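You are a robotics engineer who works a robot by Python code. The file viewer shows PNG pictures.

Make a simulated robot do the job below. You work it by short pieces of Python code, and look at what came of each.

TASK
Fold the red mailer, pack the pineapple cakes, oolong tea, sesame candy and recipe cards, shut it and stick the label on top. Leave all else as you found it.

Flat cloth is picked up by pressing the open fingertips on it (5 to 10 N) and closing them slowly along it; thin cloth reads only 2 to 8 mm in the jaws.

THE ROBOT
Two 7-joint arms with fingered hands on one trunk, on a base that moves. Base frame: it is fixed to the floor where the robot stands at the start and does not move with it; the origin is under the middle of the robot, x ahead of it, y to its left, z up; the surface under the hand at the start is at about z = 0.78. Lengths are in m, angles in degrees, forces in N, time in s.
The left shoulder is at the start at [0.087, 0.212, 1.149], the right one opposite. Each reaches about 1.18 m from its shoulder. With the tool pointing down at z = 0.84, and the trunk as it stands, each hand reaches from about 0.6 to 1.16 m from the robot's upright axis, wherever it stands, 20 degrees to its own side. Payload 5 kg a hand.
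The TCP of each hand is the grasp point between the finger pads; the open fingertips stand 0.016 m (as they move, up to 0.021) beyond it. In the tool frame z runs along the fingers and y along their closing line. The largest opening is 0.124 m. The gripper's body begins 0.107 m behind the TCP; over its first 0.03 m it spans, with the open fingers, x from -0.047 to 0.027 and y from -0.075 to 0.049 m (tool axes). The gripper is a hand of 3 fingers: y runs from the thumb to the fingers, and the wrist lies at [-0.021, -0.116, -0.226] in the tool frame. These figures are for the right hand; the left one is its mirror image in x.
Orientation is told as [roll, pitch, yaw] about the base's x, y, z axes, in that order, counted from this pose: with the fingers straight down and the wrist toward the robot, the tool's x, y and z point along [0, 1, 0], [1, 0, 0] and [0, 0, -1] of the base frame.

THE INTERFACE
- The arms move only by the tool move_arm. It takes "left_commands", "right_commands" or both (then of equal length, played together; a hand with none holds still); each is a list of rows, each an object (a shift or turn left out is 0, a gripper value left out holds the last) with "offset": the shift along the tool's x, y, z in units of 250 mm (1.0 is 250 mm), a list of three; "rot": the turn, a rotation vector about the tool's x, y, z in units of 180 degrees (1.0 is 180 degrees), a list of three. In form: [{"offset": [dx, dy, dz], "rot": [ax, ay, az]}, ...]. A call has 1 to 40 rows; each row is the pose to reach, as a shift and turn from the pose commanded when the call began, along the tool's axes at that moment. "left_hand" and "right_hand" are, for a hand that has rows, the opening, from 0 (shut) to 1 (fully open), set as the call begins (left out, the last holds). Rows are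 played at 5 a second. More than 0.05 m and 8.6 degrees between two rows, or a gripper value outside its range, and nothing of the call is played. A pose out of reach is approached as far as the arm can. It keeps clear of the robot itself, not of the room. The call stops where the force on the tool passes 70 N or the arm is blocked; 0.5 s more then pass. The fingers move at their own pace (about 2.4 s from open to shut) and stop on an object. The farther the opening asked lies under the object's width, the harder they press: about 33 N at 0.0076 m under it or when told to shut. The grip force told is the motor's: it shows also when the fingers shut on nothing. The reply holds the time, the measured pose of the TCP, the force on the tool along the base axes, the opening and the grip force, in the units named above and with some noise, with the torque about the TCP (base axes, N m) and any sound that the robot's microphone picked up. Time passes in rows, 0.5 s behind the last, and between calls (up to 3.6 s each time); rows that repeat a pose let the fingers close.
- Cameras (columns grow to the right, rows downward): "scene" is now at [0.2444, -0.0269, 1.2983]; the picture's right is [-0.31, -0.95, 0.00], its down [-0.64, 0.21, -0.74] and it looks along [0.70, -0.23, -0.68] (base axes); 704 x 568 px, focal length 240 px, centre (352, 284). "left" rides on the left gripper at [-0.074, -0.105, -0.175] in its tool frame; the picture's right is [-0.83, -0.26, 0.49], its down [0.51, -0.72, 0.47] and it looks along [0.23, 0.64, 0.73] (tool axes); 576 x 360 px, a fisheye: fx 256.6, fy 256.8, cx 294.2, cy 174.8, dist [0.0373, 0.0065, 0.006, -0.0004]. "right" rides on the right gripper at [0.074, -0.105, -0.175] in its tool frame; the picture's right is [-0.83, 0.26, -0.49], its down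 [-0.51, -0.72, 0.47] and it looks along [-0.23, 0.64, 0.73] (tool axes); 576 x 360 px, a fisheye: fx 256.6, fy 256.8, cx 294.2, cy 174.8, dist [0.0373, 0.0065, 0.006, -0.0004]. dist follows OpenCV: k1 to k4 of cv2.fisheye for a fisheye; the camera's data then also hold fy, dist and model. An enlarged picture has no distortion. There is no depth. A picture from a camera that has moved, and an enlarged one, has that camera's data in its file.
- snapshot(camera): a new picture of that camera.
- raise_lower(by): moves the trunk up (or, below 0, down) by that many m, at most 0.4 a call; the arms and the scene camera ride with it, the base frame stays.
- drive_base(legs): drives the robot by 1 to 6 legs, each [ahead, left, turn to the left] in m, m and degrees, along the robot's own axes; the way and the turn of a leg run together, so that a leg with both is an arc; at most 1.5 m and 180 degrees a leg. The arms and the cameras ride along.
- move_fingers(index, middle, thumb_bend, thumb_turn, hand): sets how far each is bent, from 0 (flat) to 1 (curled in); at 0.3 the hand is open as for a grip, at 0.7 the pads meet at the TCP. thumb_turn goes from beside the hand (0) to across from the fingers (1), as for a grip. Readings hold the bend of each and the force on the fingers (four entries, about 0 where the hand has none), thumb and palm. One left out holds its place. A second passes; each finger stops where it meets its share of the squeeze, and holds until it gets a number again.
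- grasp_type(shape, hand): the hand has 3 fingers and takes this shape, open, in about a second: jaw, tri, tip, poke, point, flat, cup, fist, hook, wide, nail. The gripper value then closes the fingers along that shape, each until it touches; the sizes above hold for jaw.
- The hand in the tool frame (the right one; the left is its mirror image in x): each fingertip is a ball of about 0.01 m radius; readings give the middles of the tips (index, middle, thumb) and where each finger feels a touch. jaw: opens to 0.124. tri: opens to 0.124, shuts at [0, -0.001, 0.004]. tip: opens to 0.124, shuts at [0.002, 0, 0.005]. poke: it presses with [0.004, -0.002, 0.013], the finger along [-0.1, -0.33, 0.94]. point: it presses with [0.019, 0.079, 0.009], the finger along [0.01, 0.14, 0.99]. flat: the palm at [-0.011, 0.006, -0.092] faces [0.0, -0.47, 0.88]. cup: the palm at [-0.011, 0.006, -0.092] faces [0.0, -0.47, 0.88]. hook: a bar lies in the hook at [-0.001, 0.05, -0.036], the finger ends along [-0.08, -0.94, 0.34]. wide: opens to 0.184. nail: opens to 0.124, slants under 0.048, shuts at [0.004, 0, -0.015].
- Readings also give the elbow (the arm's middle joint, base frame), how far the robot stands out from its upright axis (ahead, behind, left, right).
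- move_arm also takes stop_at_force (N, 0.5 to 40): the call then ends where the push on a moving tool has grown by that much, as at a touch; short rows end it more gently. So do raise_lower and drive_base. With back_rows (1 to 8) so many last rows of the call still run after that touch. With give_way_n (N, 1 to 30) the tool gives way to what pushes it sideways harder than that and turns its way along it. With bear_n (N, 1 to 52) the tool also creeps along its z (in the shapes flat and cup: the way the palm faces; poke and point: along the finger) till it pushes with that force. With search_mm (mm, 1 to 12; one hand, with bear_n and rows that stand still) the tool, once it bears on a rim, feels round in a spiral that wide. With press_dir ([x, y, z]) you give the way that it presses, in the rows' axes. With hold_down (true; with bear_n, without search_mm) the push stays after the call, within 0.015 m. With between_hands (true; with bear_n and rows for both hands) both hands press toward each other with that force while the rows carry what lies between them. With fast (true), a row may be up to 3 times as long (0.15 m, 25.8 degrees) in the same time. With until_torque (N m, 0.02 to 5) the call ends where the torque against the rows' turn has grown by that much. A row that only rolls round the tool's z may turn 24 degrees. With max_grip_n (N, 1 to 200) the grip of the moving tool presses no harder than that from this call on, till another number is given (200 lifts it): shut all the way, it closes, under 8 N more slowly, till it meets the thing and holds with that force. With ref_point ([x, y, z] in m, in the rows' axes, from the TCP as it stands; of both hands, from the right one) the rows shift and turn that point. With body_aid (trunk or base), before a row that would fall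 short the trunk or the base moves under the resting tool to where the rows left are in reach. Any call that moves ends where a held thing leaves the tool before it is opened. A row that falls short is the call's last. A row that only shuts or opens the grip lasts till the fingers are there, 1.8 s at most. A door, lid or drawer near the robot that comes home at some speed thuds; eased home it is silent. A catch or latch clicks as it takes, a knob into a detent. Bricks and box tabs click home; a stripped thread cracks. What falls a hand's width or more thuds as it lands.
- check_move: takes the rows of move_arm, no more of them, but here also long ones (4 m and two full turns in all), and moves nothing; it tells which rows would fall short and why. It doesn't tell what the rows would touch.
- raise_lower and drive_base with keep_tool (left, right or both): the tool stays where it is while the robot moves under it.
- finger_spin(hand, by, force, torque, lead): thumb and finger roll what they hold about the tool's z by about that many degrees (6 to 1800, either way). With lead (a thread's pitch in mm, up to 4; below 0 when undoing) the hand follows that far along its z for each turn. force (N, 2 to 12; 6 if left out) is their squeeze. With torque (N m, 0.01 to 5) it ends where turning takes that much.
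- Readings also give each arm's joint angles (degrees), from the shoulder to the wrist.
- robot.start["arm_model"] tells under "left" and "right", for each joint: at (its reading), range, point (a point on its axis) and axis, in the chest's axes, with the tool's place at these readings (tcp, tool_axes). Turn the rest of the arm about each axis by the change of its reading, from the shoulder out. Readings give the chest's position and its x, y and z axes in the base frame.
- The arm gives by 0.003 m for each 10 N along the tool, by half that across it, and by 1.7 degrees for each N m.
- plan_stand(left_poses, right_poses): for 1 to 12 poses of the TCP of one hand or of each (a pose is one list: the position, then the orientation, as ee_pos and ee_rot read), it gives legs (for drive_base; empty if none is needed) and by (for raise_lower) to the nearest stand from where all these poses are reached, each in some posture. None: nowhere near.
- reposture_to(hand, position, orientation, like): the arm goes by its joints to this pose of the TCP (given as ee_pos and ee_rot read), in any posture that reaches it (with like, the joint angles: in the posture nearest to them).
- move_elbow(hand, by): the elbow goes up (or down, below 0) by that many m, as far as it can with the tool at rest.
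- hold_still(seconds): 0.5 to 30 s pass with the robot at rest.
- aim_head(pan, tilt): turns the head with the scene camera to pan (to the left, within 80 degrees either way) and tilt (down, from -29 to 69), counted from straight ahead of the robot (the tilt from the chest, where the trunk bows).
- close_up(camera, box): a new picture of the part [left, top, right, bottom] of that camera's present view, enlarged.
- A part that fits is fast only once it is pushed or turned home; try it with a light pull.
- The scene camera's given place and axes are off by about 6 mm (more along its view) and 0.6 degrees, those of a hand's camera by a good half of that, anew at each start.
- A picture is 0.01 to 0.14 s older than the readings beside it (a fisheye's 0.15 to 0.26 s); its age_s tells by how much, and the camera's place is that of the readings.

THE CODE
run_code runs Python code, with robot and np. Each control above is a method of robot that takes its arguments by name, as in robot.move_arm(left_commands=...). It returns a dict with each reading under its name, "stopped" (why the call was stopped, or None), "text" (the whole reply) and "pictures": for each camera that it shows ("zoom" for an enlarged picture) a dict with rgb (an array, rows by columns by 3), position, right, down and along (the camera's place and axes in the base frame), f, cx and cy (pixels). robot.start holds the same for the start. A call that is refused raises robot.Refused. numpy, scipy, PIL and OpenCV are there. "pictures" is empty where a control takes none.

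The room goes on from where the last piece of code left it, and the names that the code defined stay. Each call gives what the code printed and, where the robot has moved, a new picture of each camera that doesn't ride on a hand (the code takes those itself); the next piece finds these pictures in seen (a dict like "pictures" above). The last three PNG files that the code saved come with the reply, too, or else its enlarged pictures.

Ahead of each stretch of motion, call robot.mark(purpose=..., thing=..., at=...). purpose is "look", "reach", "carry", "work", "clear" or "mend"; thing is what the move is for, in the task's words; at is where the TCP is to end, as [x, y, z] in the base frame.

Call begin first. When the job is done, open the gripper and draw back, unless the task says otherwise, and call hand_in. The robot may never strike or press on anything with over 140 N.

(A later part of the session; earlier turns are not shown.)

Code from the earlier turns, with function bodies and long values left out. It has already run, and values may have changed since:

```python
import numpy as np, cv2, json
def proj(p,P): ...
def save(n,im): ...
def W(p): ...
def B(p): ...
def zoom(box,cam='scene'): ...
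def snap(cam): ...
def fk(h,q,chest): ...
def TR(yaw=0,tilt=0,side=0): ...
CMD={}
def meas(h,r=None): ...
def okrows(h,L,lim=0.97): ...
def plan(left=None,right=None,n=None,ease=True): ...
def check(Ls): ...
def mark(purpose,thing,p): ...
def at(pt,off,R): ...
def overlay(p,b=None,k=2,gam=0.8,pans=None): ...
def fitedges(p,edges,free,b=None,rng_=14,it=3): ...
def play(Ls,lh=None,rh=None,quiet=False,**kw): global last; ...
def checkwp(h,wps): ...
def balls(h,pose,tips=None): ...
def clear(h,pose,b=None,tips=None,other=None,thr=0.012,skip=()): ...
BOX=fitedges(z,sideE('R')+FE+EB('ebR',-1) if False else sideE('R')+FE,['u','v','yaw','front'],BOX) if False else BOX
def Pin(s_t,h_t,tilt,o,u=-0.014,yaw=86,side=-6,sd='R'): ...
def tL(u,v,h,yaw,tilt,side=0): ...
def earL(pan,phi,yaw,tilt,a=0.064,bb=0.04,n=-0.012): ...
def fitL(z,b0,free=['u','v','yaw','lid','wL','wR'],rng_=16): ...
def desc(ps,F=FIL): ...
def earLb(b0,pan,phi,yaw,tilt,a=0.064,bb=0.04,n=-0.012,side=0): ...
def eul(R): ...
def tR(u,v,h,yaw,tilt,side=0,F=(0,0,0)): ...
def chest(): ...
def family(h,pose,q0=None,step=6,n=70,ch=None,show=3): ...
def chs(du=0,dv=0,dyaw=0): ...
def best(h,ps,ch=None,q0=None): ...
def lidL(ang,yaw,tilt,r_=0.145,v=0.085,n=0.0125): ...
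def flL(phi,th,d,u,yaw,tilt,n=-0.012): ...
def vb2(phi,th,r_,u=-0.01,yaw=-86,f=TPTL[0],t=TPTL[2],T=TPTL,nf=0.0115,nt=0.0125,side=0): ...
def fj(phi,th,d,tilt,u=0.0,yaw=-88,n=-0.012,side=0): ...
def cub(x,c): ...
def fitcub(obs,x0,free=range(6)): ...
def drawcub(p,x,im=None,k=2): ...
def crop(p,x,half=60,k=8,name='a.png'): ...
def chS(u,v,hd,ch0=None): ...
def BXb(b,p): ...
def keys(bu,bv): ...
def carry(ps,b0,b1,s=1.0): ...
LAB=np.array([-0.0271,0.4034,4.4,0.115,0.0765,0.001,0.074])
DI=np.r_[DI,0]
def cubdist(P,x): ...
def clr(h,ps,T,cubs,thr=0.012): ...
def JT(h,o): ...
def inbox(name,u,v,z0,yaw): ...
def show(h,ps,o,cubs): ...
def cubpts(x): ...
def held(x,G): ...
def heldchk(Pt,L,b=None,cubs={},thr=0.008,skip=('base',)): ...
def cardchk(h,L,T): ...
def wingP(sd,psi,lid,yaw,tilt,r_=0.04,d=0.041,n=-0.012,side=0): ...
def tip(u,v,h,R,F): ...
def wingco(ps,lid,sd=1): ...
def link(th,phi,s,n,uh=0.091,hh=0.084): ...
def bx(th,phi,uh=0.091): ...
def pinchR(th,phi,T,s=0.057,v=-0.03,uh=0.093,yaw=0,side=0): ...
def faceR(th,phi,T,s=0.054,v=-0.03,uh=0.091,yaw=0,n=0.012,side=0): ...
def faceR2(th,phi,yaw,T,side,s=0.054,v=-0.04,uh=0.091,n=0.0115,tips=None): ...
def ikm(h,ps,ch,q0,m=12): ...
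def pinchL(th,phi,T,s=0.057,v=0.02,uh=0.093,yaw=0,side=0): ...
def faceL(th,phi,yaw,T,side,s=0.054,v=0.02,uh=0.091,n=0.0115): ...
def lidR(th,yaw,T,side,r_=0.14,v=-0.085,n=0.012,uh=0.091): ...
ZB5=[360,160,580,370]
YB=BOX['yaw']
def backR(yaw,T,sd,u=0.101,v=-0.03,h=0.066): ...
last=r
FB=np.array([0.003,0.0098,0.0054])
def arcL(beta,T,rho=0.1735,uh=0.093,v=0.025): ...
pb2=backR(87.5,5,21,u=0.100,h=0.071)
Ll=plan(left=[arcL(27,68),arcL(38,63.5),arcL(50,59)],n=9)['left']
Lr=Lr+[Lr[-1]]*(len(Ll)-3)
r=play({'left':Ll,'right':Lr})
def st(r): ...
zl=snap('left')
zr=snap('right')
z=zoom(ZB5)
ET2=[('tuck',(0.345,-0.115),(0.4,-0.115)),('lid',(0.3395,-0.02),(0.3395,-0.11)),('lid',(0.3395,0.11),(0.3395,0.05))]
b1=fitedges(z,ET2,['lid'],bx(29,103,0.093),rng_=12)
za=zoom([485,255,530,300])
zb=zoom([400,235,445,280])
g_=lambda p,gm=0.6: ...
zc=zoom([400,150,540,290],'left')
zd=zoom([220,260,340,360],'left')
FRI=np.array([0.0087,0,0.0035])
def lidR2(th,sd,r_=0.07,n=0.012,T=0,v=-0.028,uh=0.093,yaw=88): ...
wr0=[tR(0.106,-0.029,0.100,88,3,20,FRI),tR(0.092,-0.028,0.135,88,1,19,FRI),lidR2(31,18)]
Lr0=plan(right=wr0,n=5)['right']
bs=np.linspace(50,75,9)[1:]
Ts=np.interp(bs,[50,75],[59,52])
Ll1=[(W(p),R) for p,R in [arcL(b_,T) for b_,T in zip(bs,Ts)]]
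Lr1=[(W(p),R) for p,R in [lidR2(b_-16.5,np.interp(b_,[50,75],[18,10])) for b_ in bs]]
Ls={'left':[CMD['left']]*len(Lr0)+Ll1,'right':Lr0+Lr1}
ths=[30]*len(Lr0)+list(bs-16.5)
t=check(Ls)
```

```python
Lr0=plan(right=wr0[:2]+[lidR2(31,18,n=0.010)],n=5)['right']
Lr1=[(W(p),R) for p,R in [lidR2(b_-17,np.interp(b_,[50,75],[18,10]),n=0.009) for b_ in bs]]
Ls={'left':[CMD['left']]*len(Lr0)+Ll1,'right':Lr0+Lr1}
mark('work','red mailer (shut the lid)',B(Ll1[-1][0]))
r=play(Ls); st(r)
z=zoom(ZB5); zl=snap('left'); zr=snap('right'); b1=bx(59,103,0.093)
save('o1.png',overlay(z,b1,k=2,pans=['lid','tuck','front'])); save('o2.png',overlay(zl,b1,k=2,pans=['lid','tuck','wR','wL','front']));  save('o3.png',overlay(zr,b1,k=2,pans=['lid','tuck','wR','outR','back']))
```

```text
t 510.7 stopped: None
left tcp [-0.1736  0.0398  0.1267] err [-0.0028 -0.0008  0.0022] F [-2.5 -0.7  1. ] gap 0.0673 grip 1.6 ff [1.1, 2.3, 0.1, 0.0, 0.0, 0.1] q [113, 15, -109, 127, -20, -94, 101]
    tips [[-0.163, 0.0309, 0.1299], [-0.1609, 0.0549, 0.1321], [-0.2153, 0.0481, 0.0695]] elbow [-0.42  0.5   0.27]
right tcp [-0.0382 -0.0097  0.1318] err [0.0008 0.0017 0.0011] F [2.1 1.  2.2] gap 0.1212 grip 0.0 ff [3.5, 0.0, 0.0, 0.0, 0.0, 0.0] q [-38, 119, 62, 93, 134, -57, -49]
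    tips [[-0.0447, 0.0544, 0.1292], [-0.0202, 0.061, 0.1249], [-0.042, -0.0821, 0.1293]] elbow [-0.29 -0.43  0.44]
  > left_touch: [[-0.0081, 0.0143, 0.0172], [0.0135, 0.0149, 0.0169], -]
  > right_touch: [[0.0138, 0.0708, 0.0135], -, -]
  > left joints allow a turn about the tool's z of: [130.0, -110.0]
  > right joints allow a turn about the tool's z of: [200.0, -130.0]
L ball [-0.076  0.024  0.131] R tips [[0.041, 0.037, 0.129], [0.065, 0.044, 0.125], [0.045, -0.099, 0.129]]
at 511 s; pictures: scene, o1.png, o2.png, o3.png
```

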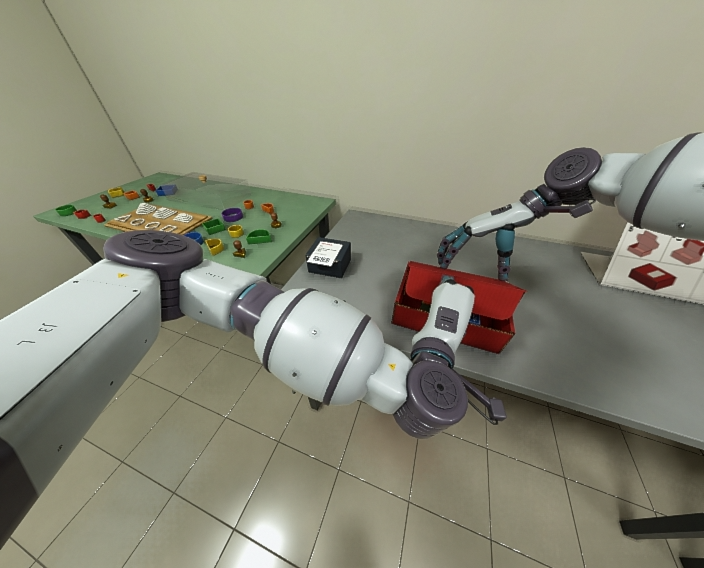

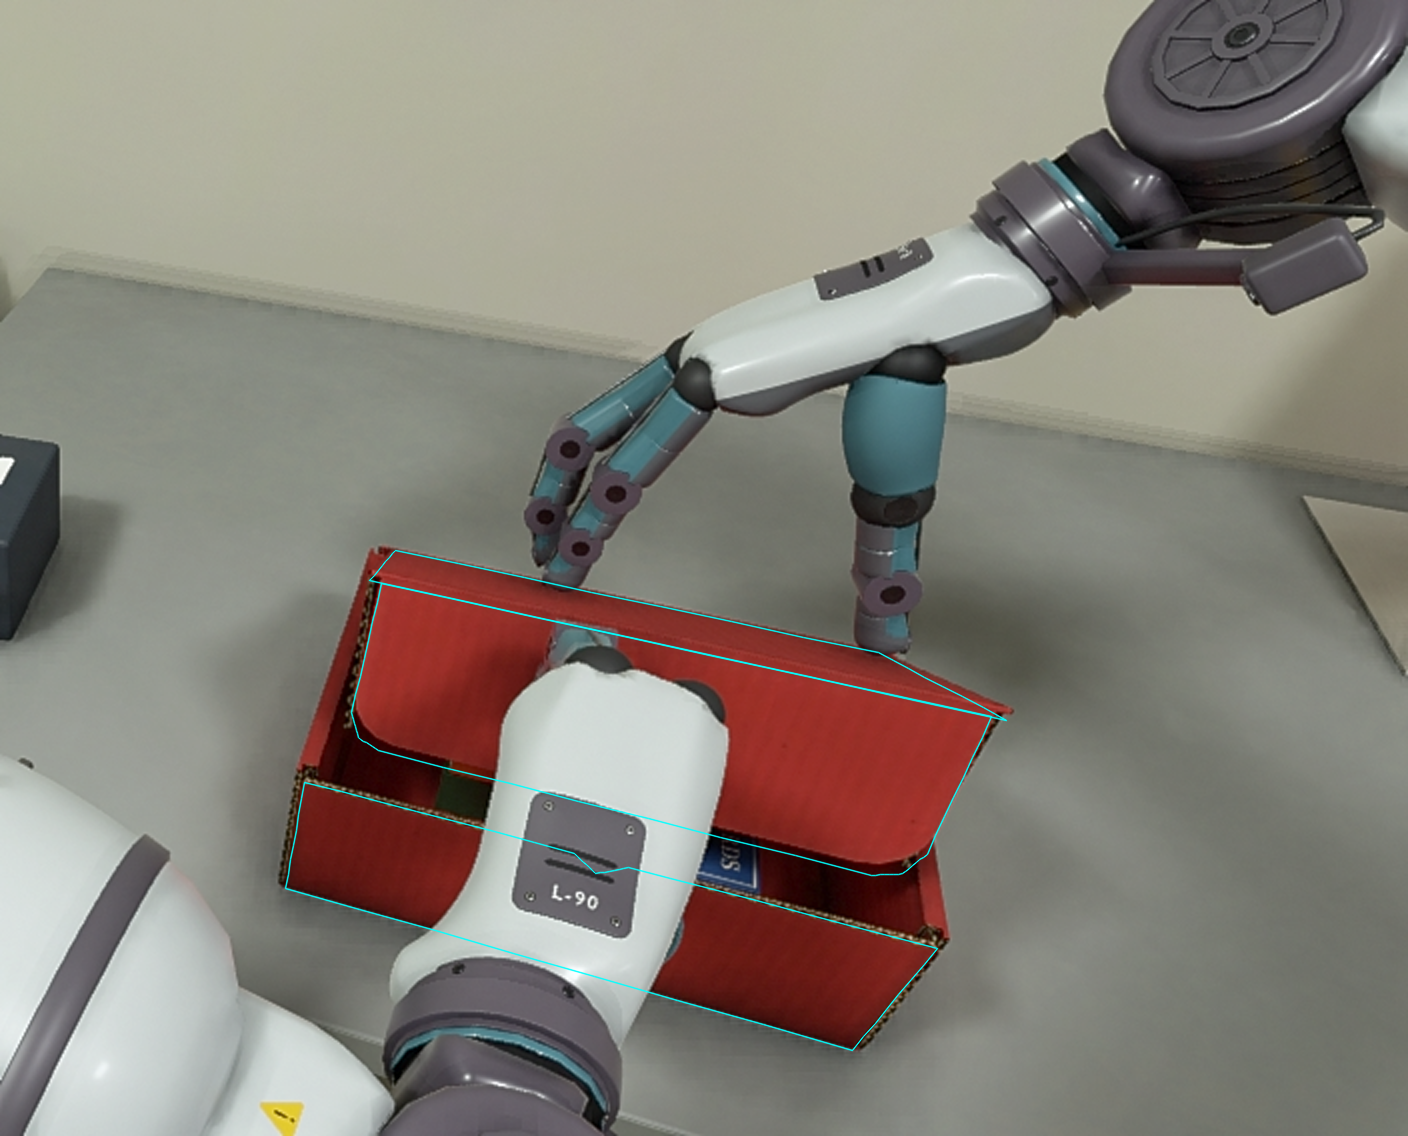

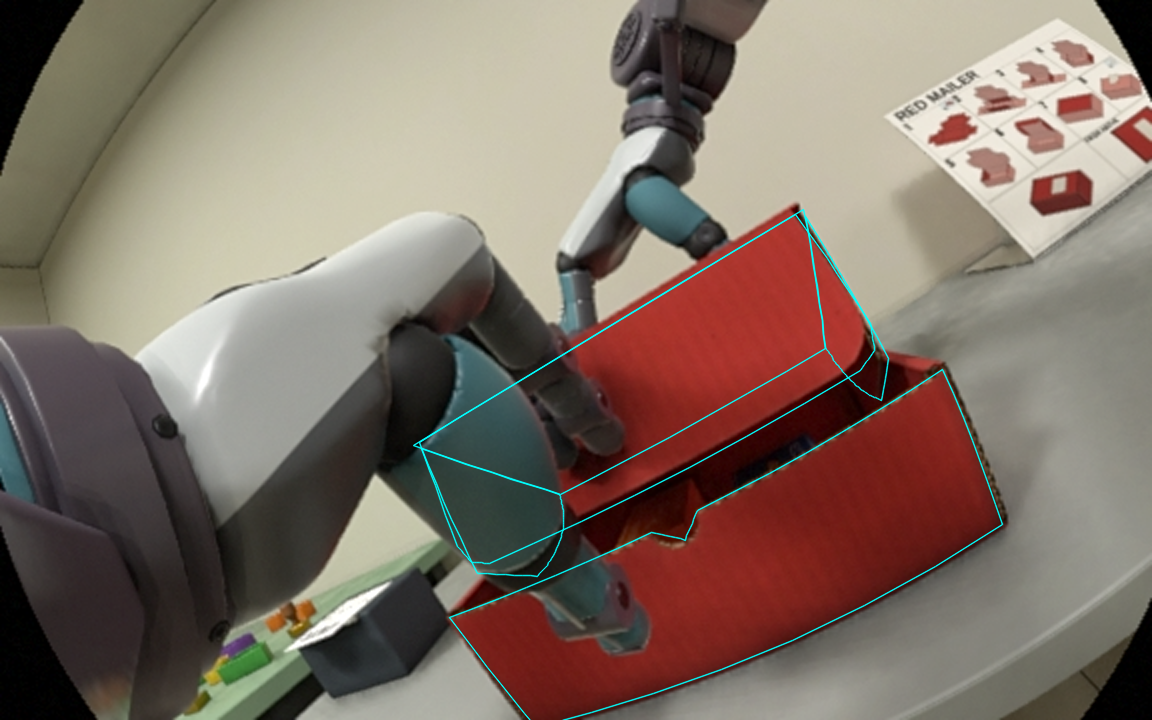

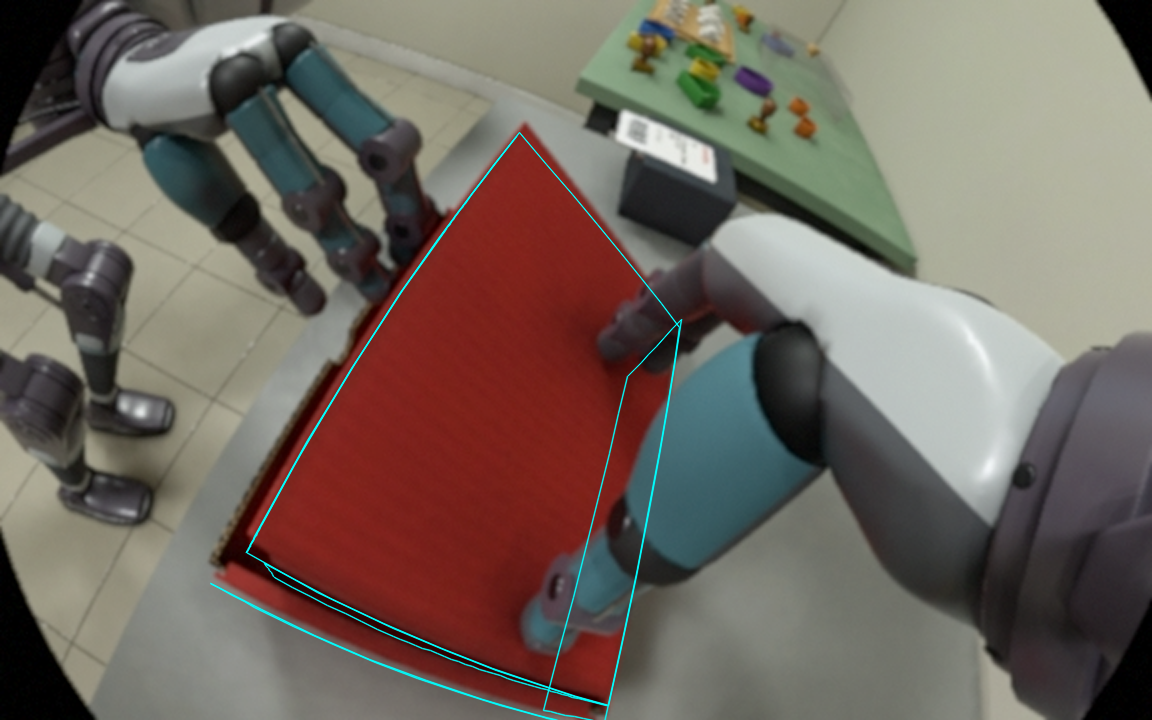

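```python
wl=[arcL(78,51.5),arcL(81,51,rho=0.1745),arcL(83.5,50.5,rho=0.176),arcL(84,50.5,rho=0.181),arcL(84,51,rho=0.190),arcL(84,52,rho=0.203),arcL(84,53,rho=0.218),arcL(84,54,rho=0.228)]
ths=[61.5,65,68.5,72,75,78,81,83]
wr=[lidR2(t_,np.interp(t_,[58,88],[10,2]),r_=np.interp(t_,[58,88],[0.07,0.085]),n=0.009) for t_ in ths]
Ls={'left':[(W(p),R) for p,R in wl],'right':[(W(p),R) for p,R in wr]}
for i in range(8): print(desc(wl[i],FB),clear('left',wl[i],bx(ths[i],100,0.093),None,thr=0.008,skip=('tuck',)))
t=check(Ls); assert t.startswith('every'),t
mark('work','red mailer (shut the lid)',wr[-1][0])
r=play(Ls); st(r)
z=zoom([380,245,540,374]); zl=snap('left'); b1=bx(82,92,0.095)
save('o1.png',overlay(z,b1,k=2,pans=['lid','front'])); save('o2.png',cv2.resize(zl['rgb'],None,fx=2,fy=2,interpolation=cv2.INTER_CUBIC))
```

```text
[-0.077  0.025  0.12 ] 
[-0.079  0.025  0.111] 
[-0.082  0.025  0.104] 
[-0.087  0.025  0.103] indextip-front 8
[-0.096  0.025  0.104] indextip-front 8
[-0.109  0.025  0.105] 
[-0.124  0.025  0.107] 
[-0.134  0.025  0.108] 
t 512.8 stopped: None
left tcp [-0.2292  0.0384  0.1051] err [ 0.0006 -0.0028  0.002 ] F [-0.2  0.1  0.3] gap 0.0602 grip 0.1 ff [0.1, 0.0, 0.0, 0.1, 0.1, 0.0] q [110, 14, -114, 132, -27, -101, 101]
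    tips [[-0.2244, 0.0307, 0.1042], [-0.218, 0.0537, 0.1104], [-0.2691, 0.0471, 0.0467]] elbow [-0.42  0.49  0.24]
right tcp [-0.0645 -0.0103  0.1076] err [0.0009 0.0007 0.0016] F [2.4 1.5 3.6] gap 0.1212 grip 0.2 ff [3.0, 0.0, 0.0, 0.1, 0.0, 0.0] q [-36, 116, 59, 102, 126, -49, -46]
    tips [[-0.0703, 0.0488, 0.1014], [-0.046, 0.0604, 0.1025], [-0.0678, -0.0827, 0.1052]] elbow [-0.31 -0.46  0.43]
  > right_touch: [[0.013, 0.0648, 0.0146], -, -]
  > left joints allow a turn about the tool's z of: [130.0, -120.0]
  > right joints allow a turn about the tool's z of: [190.0, -150.0]
L ball [-0.135  0.023  0.107] R tips [[0.016, 0.031, 0.101], [0.04, 0.043, 0.103], [0.02, -0.1, 0.105]]
at 513 s; pictures: scene, o1.png, o2.png
```

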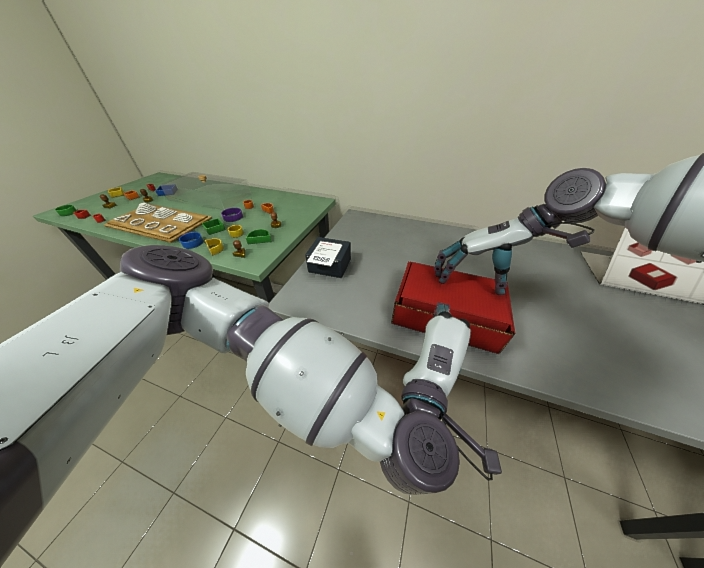

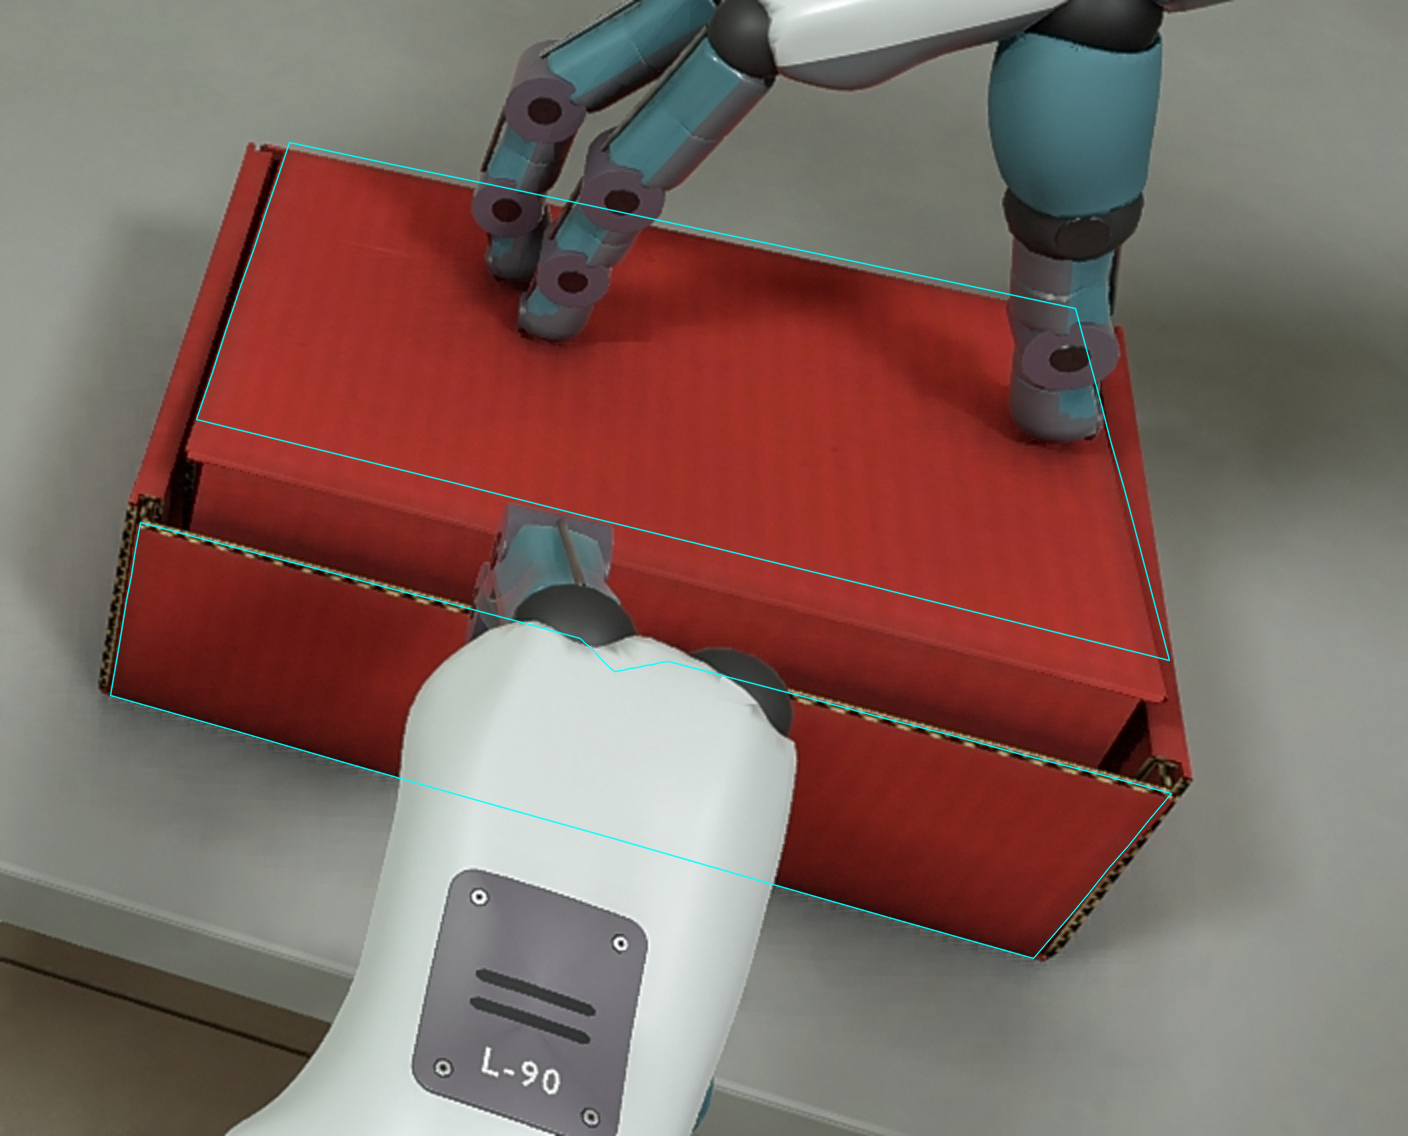

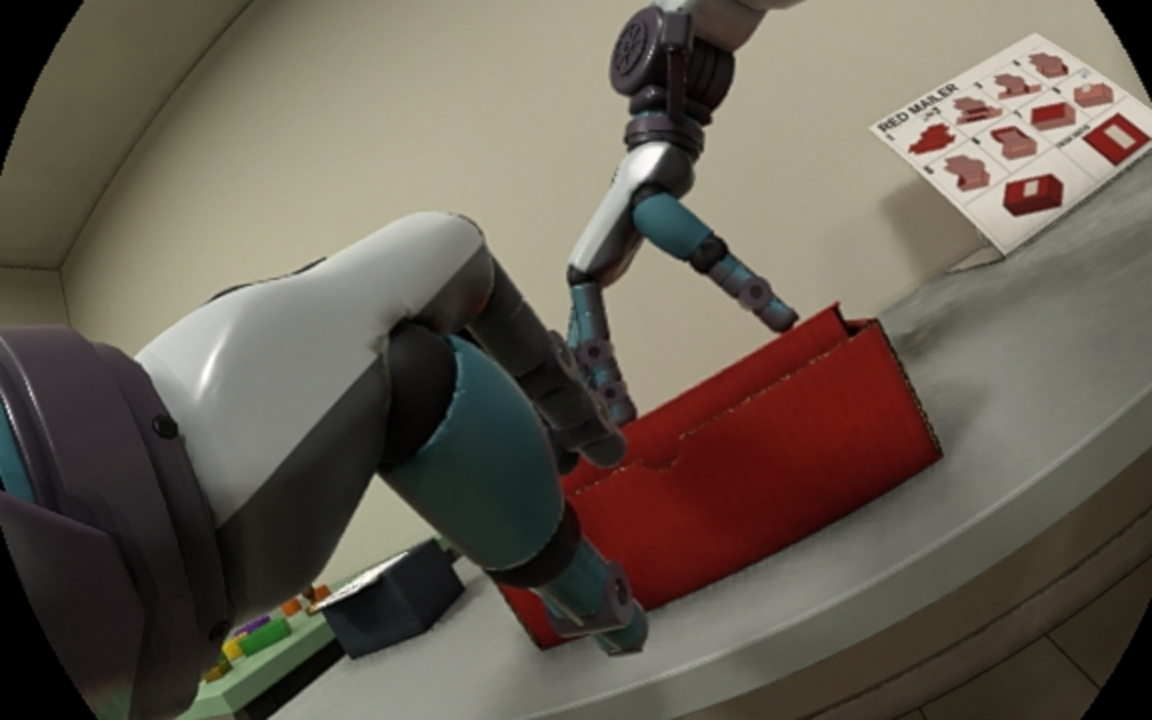

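```python
p0,R0r=CMD['right']; R1=TR(YB+88,0,0)
pt=(B(p0)+np.array([-0.002,0,-0.014]),R1)
Ls=plan(right=[pt],n=4,ease=False)
mark('work','red mailer (press the lid home)',pt[0])
r=play(Ls,stop_at_force=9); st(r)
z=zoom([380,245,540,374]); zl=snap('left')
save('o1.png',cv2.resize(z['rgb'],None,fx=2,fy=2,interpolation=cv2.INTER_CUBIC)); save('o2.png',cv2.resize(zl['rgb'],None,fx=2,fy=2,interpolation=cv2.INTER_CUBIC))
```

```text
t 514.1 stopped: None
right tcp [-0.0664 -0.0092  0.0975] err [0.001  0.0018 0.0055] F [ 0.4 -0.5 10.1] gap 0.1218 grip 0.0 ff [0.1, 9.5, 0.0, 0.0, 0.5, 0.1] q [-36, 115, 58, 105, 122, -44, -45]
    tips [[-0.0721, 0.0619, 0.0951], [-0.0476, 0.0619, 0.0951], [-0.0697, -0.0816, 0.0942]] elbow [-0.32 -0.46  0.43]
  > right_touch: [-, [-0.0189, 0.075, 0.0153], [-0.0002, -0.0729, 0.0117]]
  > right joints allow a turn about the tool's z of: [190.0, -150.0]
L ball [-0.137  0.024  0.108] R tips [[0.014, 0.045, 0.095], [0.038, 0.045, 0.095], [0.018, -0.099, 0.094]]
at 514 s; pictures: scene, o1.png, o2.png
```

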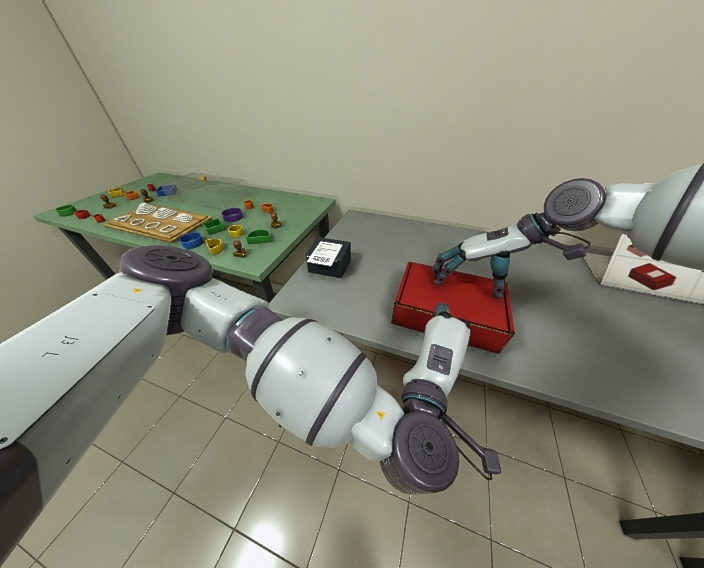

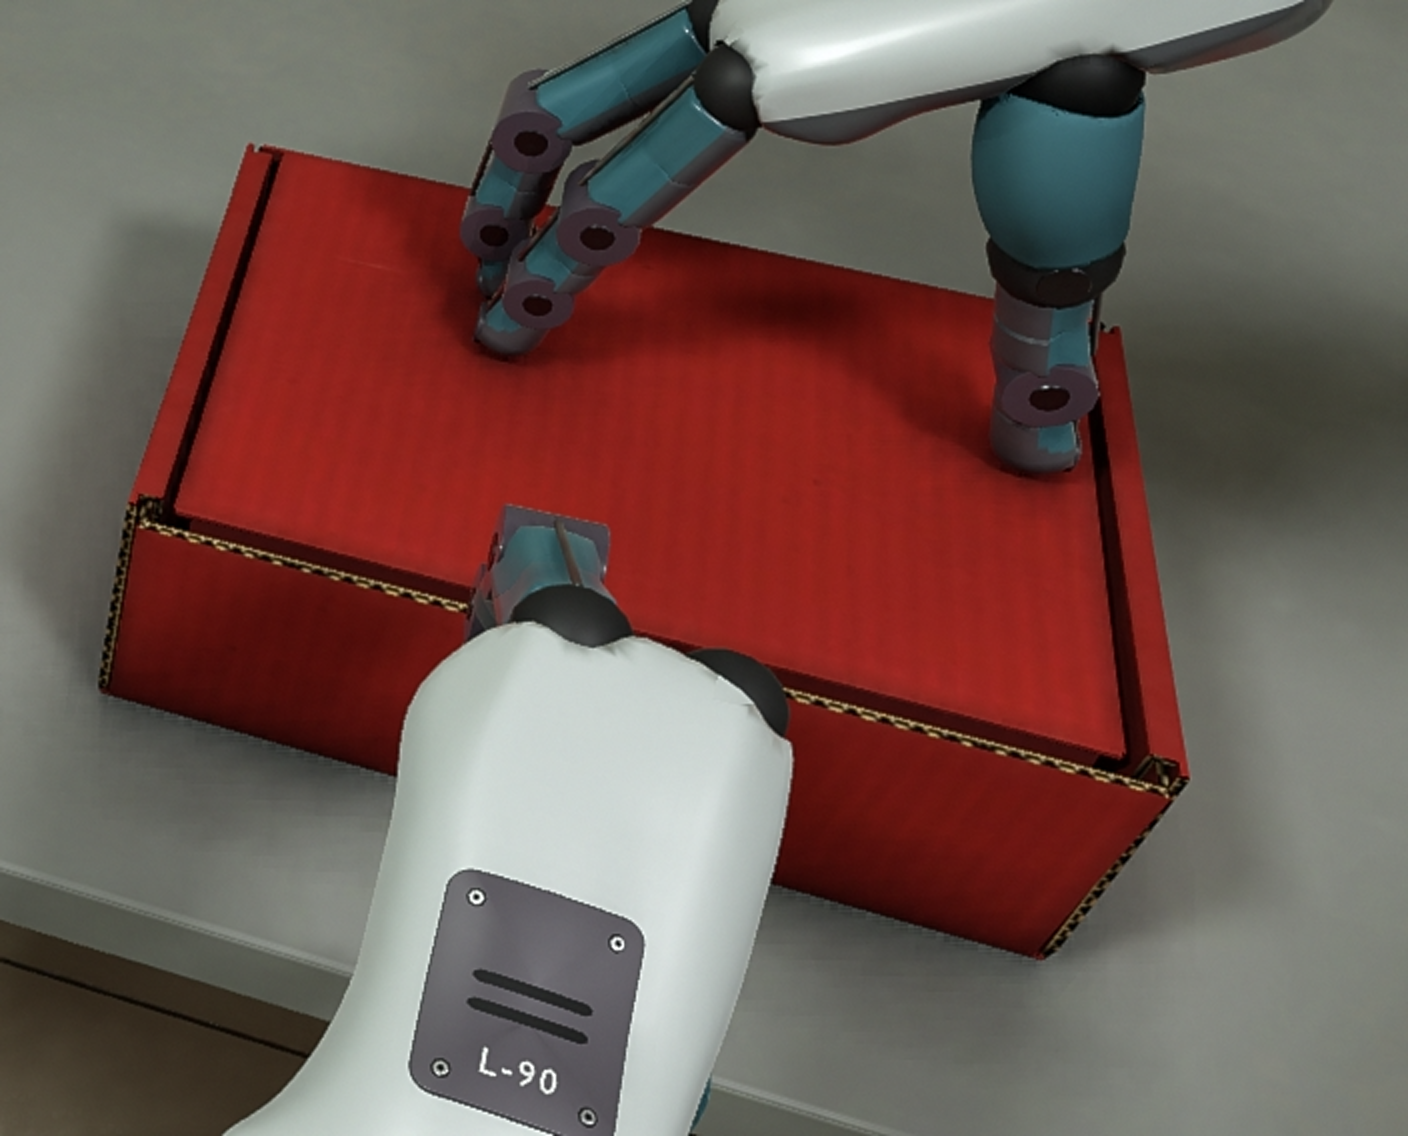

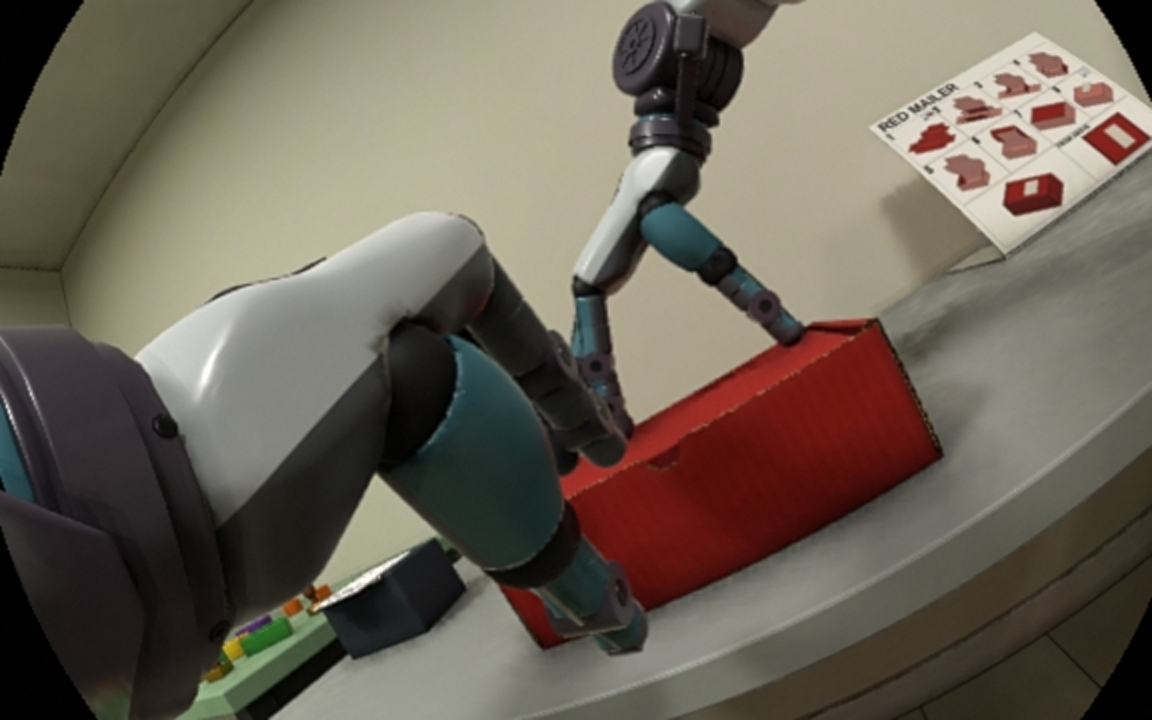

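```python
zd=zoom([300,232,358,282]); zl2=zoom([140,265,250,360],'left')
LC=np.array([[-0.0817,0.3605,0.0745],[0.033,0.370,0.0745],[0.0275,0.4465,0.0745],[-0.0873,0.4368,0.0745]])
def ovl(p,Q,k=1.5,gm=0.8):
    im=cv2.resize(g_(p,gm),None,fx=k,fy=k,interpolation=cv2.INTER_CUBIC); uv=(proj(p,W(Q))+0.5)*k-0.5
    cv2.polylines(im,[np.round(uv).astype(np.int32)],True,(0,255,255),1,cv2.LINE_AA); return im
save('o1.png',ovl(zd,LC)); save('o2.png',ovl(zl2,LC))
zc=zoom([590,185,704,305]); save('o3.png',cv2.resize(zc['rgb'],None,fx=1.5,fy=1.5,interpolation=cv2.INTER_CUBIC))
```

```text
at 514 s; pictures: o1.png, o2.png, o3.png
```

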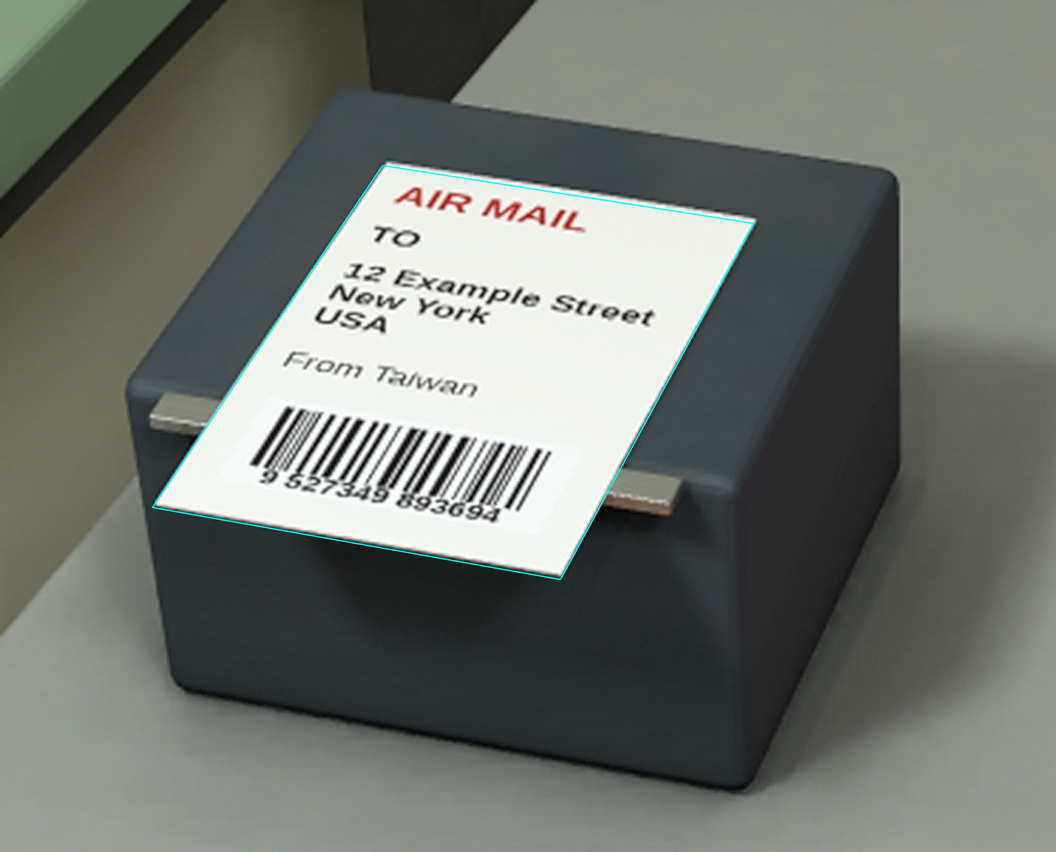

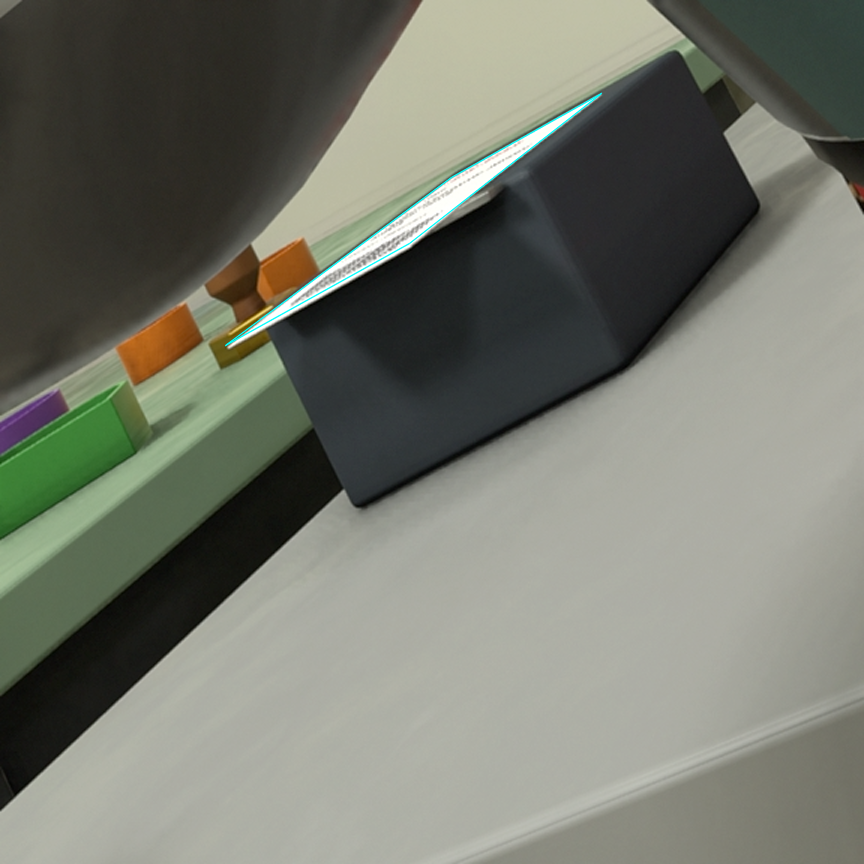

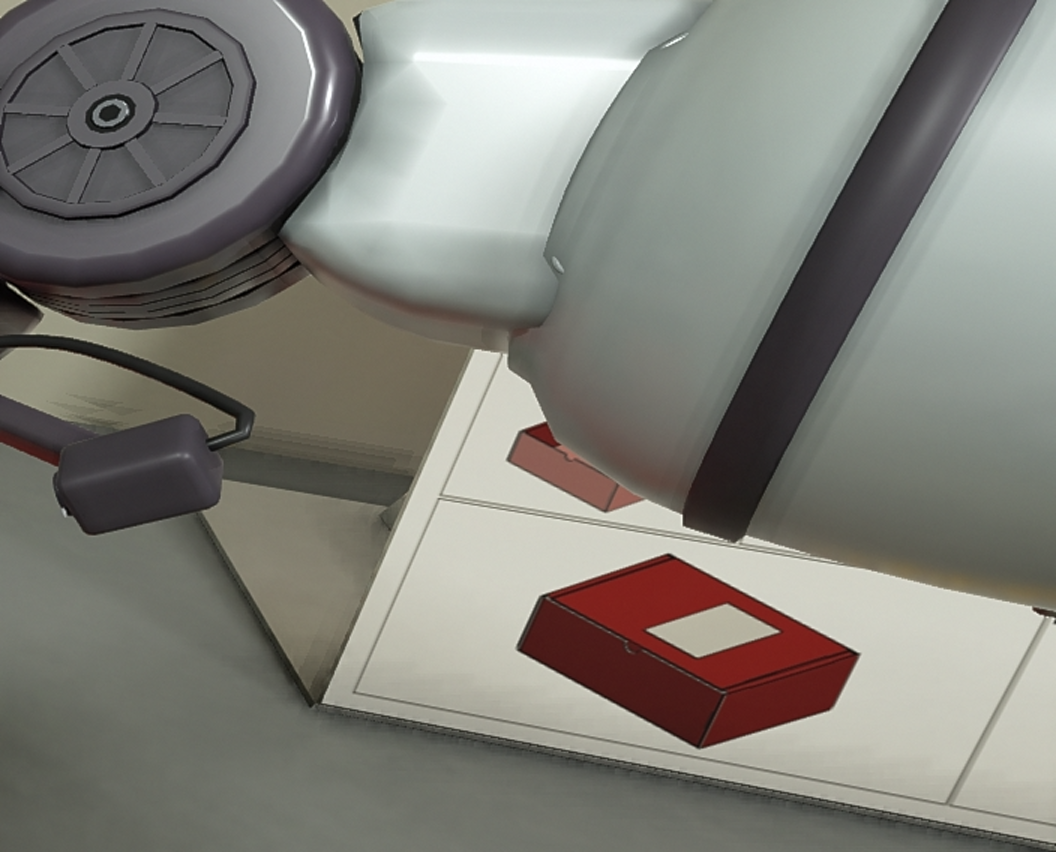

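```python
BOX.update(back=88,lid=93.5,tuck=86,wL=90,wR=90)
LY=4.4; dl=np.array([np.cos(np.radians(LY)),np.sin(np.radians(LY)),0]); LF=(LC[0]+LC[3])/2; LF[2]=0.0742
FPL=np.array([0.001,-0.001,0.0045])
def labP(s,T,dh=0): R=TR(LY,T,0); return at(LF+s*dl+[0,0,dh],FPL,R),R
BAR=np.array([-0.052,0.4013,4.4,0.009,0.102,0.004,0.069])
for T in (66,70,74,78):
    for o in (0.25,0.0):
        ps=labP(0.015,T); print(T,o,clear('left',ps,BOX,JT('left',o),thr=0.03),'|',clr('left',ps,JT('left',o),{'disp':DI,'bar':BAR,'lab':LAB},thr=0.012))
pre=labP(-0.035,72)
wl=[(np.array([-0.225,0.13,0.11]),TR(0,60)),(np.array([-0.185,0.32,0.092]),TR(3,69)),labP(-0.06,72,0.003),pre]
Ls=plan(left=wl,right=[tR(0.022,-0.03,0.13,88,0,0),tR(0.04,-0.075,0.19,88,0,0)],n=12)
for i,(p,R) in enumerate(Ls['left']): 
    c=clear('left',(B(p),R),BOX,None if i<4 else JT('left',0.25),thr=0.03)
    if c: print(i,c)
print(check(Ls).split('\n')[0]); print(checkwp('left',wl+[labP(0.015,72),labP(0.015,72,0.07),tR(-0.04,0.15,0.16,2,70),tR(-0.045,-0.0195,0.11,0,62),tR(-0.12,-0.0195,0.12,0,62)]))
q=np.array(last['left_joint angles'],float)
for ps in wl+[labP(0.015,72)]:
    q,e=ikm('left',ps,chest(),q,m=8); print(np.round(q).astype(int).tolist(),round(e),np.round(B(fk('left',q,chest())[2][[3,5]]),2).tolist())
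```

```text
66 0.25  | thumbtip-lab 11
66 0.0  | indextip-disp 8, middletip-disp 8, indextip-bar 3, middletip-bar 3, thumbtip-bar 7, thumbtip-lab -2, indextip-lab -1, middletip-lab -1, thumb-lab 4
70 0.25 wrist-table 26, camera-table 28, flange-table 28 | 
70 0.0 wrist-table 26, camera-table 28, flange-table 28 | indextip-disp 9, middletip-disp 9, indextip-bar 4, middletip-bar 4, thumbtip-bar 6, thumbtip-lab -2, indextip-lab -1, middletip-lab -1, thumb-lab 5, index-lab 11
74 0.25 flange-table 15, camera-table 16, wrist-table 17 | 
74 0.0 flange-table 15, camera-table 16, wrist-table 17 | indextip-disp 9, middletip-disp 9, thumbtip-disp 12, indextip-bar 5, middletip-bar 5, thumbtip-bar 6, thumbtip-lab -2, indextip-lab -1, middletip-lab -1, thumb-lab 6, index-lab 10
78 0.25 flange-table 2, camera-table 7, wrist-table 9, palm-table 25, thumb-table 27 | 
78 0.0 flange-table 2, camera-table 7, wrist-table 9, palm-table 25 | indextip-disp 10, middletip-disp 10, thumbtip-disp 11, indextip-bar 5, middletip-bar 5, thumbtip-bar 5, thumbtip-lab -2, indextip-lab -1, middletip-lab -1, thumb-lab 6, index-lab 9
every row is in reach
every row is in reach
[115, 24, -122, 134, -36, -99, 109] 0 [[-0.46, 0.56, 0.29], [-0.48, 0.15, 0.12]]
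[120, 43, -131, 125, -52, -87, 125] 0 [[-0.58, 0.66, 0.32], [-0.44, 0.33, 0.06]]
[120, 45, -133, 116, -56, -83, 134] 0 [[-0.59, 0.67, 0.32], [-0.4, 0.39, 0.04]]
[120, 43, -131, 113, -55, -82, 135] 0 [[-0.58, 0.67, 0.32], [-0.37, 0.4, 0.04]]
[119, 40, -129, 106, -53, -79, 138] 0 [[-0.56, 0.65, 0.32], [-0.32, 0.4, 0.04]]
at 514 s; pictures: scene
```

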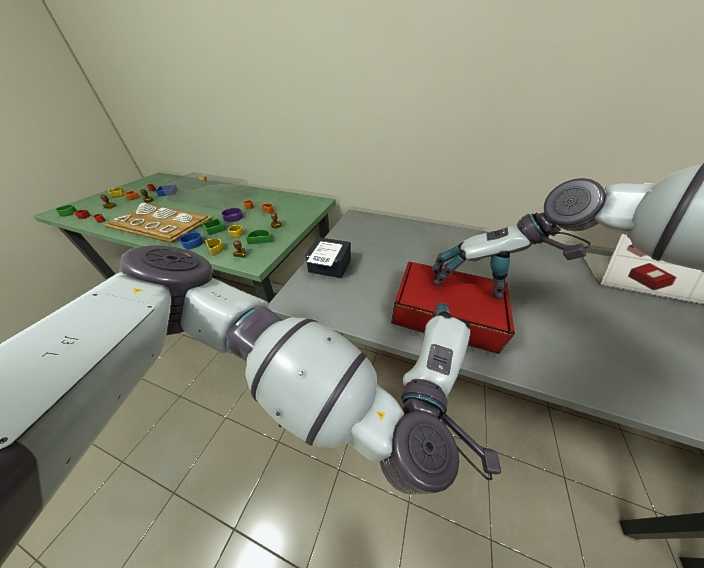

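```python
pre=labP(-0.03,71)
wl=[(np.array([-0.225,0.13,0.11]),TR(0,60)),(np.array([-0.185,0.32,0.092]),TR(3,68)),labP(-0.06,71,0.002),pre]
RWAIT=tR(0.04,-0.075,0.19,88,0,0)
Ls=plan(left=wl,right=[tR(0.021,-0.028,0.125,88,0,0),RWAIT],n=12)
mark('reach','label',labP(0.015,71)[0])
r=play(Ls,lh=0.25)
z=zoom([380,245,540,374]); zl=snap('left'); 
save('o1.png',z['rgb']); save('o2.png',ovl(zl,LC,k=2))
```

```text
t 517.1 stopped: None
left tcp [-0.1205  0.3974  0.0766] err [-0.0022  0.0023 -0.    ] F [-0.1 -0.1 -1.1] gap 0.0302 grip 0.1 ff [0.0, 0.1, 0.0, 0.0, 0.1, 0.0] q [114, 46, -123, 113, -56, -76, 132]
    tips [[-0.1073, 0.3905, 0.0977], [-0.1091, 0.4143, 0.0986], [-0.1262, 0.3967, 0.0512]] elbow [-0.61  0.68  0.29]
right tcp [-0.0459 -0.0578  0.1898] err [ 0.0012  0.0002 -0.0002] F [-1.2 -0.1  0.8] gap 0.124 grip 0.2 ff [0.0, 0.1, 0.0, 0.1, 0.0, 0.1] q [-28, 112, 60, 101, 125, -57, -47]
    tips [[-0.0518, 0.0133, 0.186], [-0.0272, 0.0135, 0.1848], [-0.049, -0.1302, 0.188]] elbow [-0.34 -0.49  0.45]
  > left joints allow a turn about the tool's z of: [120.0, -200.0]
  > right joints allow a turn about the tool's z of: [200.0, -140.0]
at 517 s; pictures: scene, o1.png, o2.png
```

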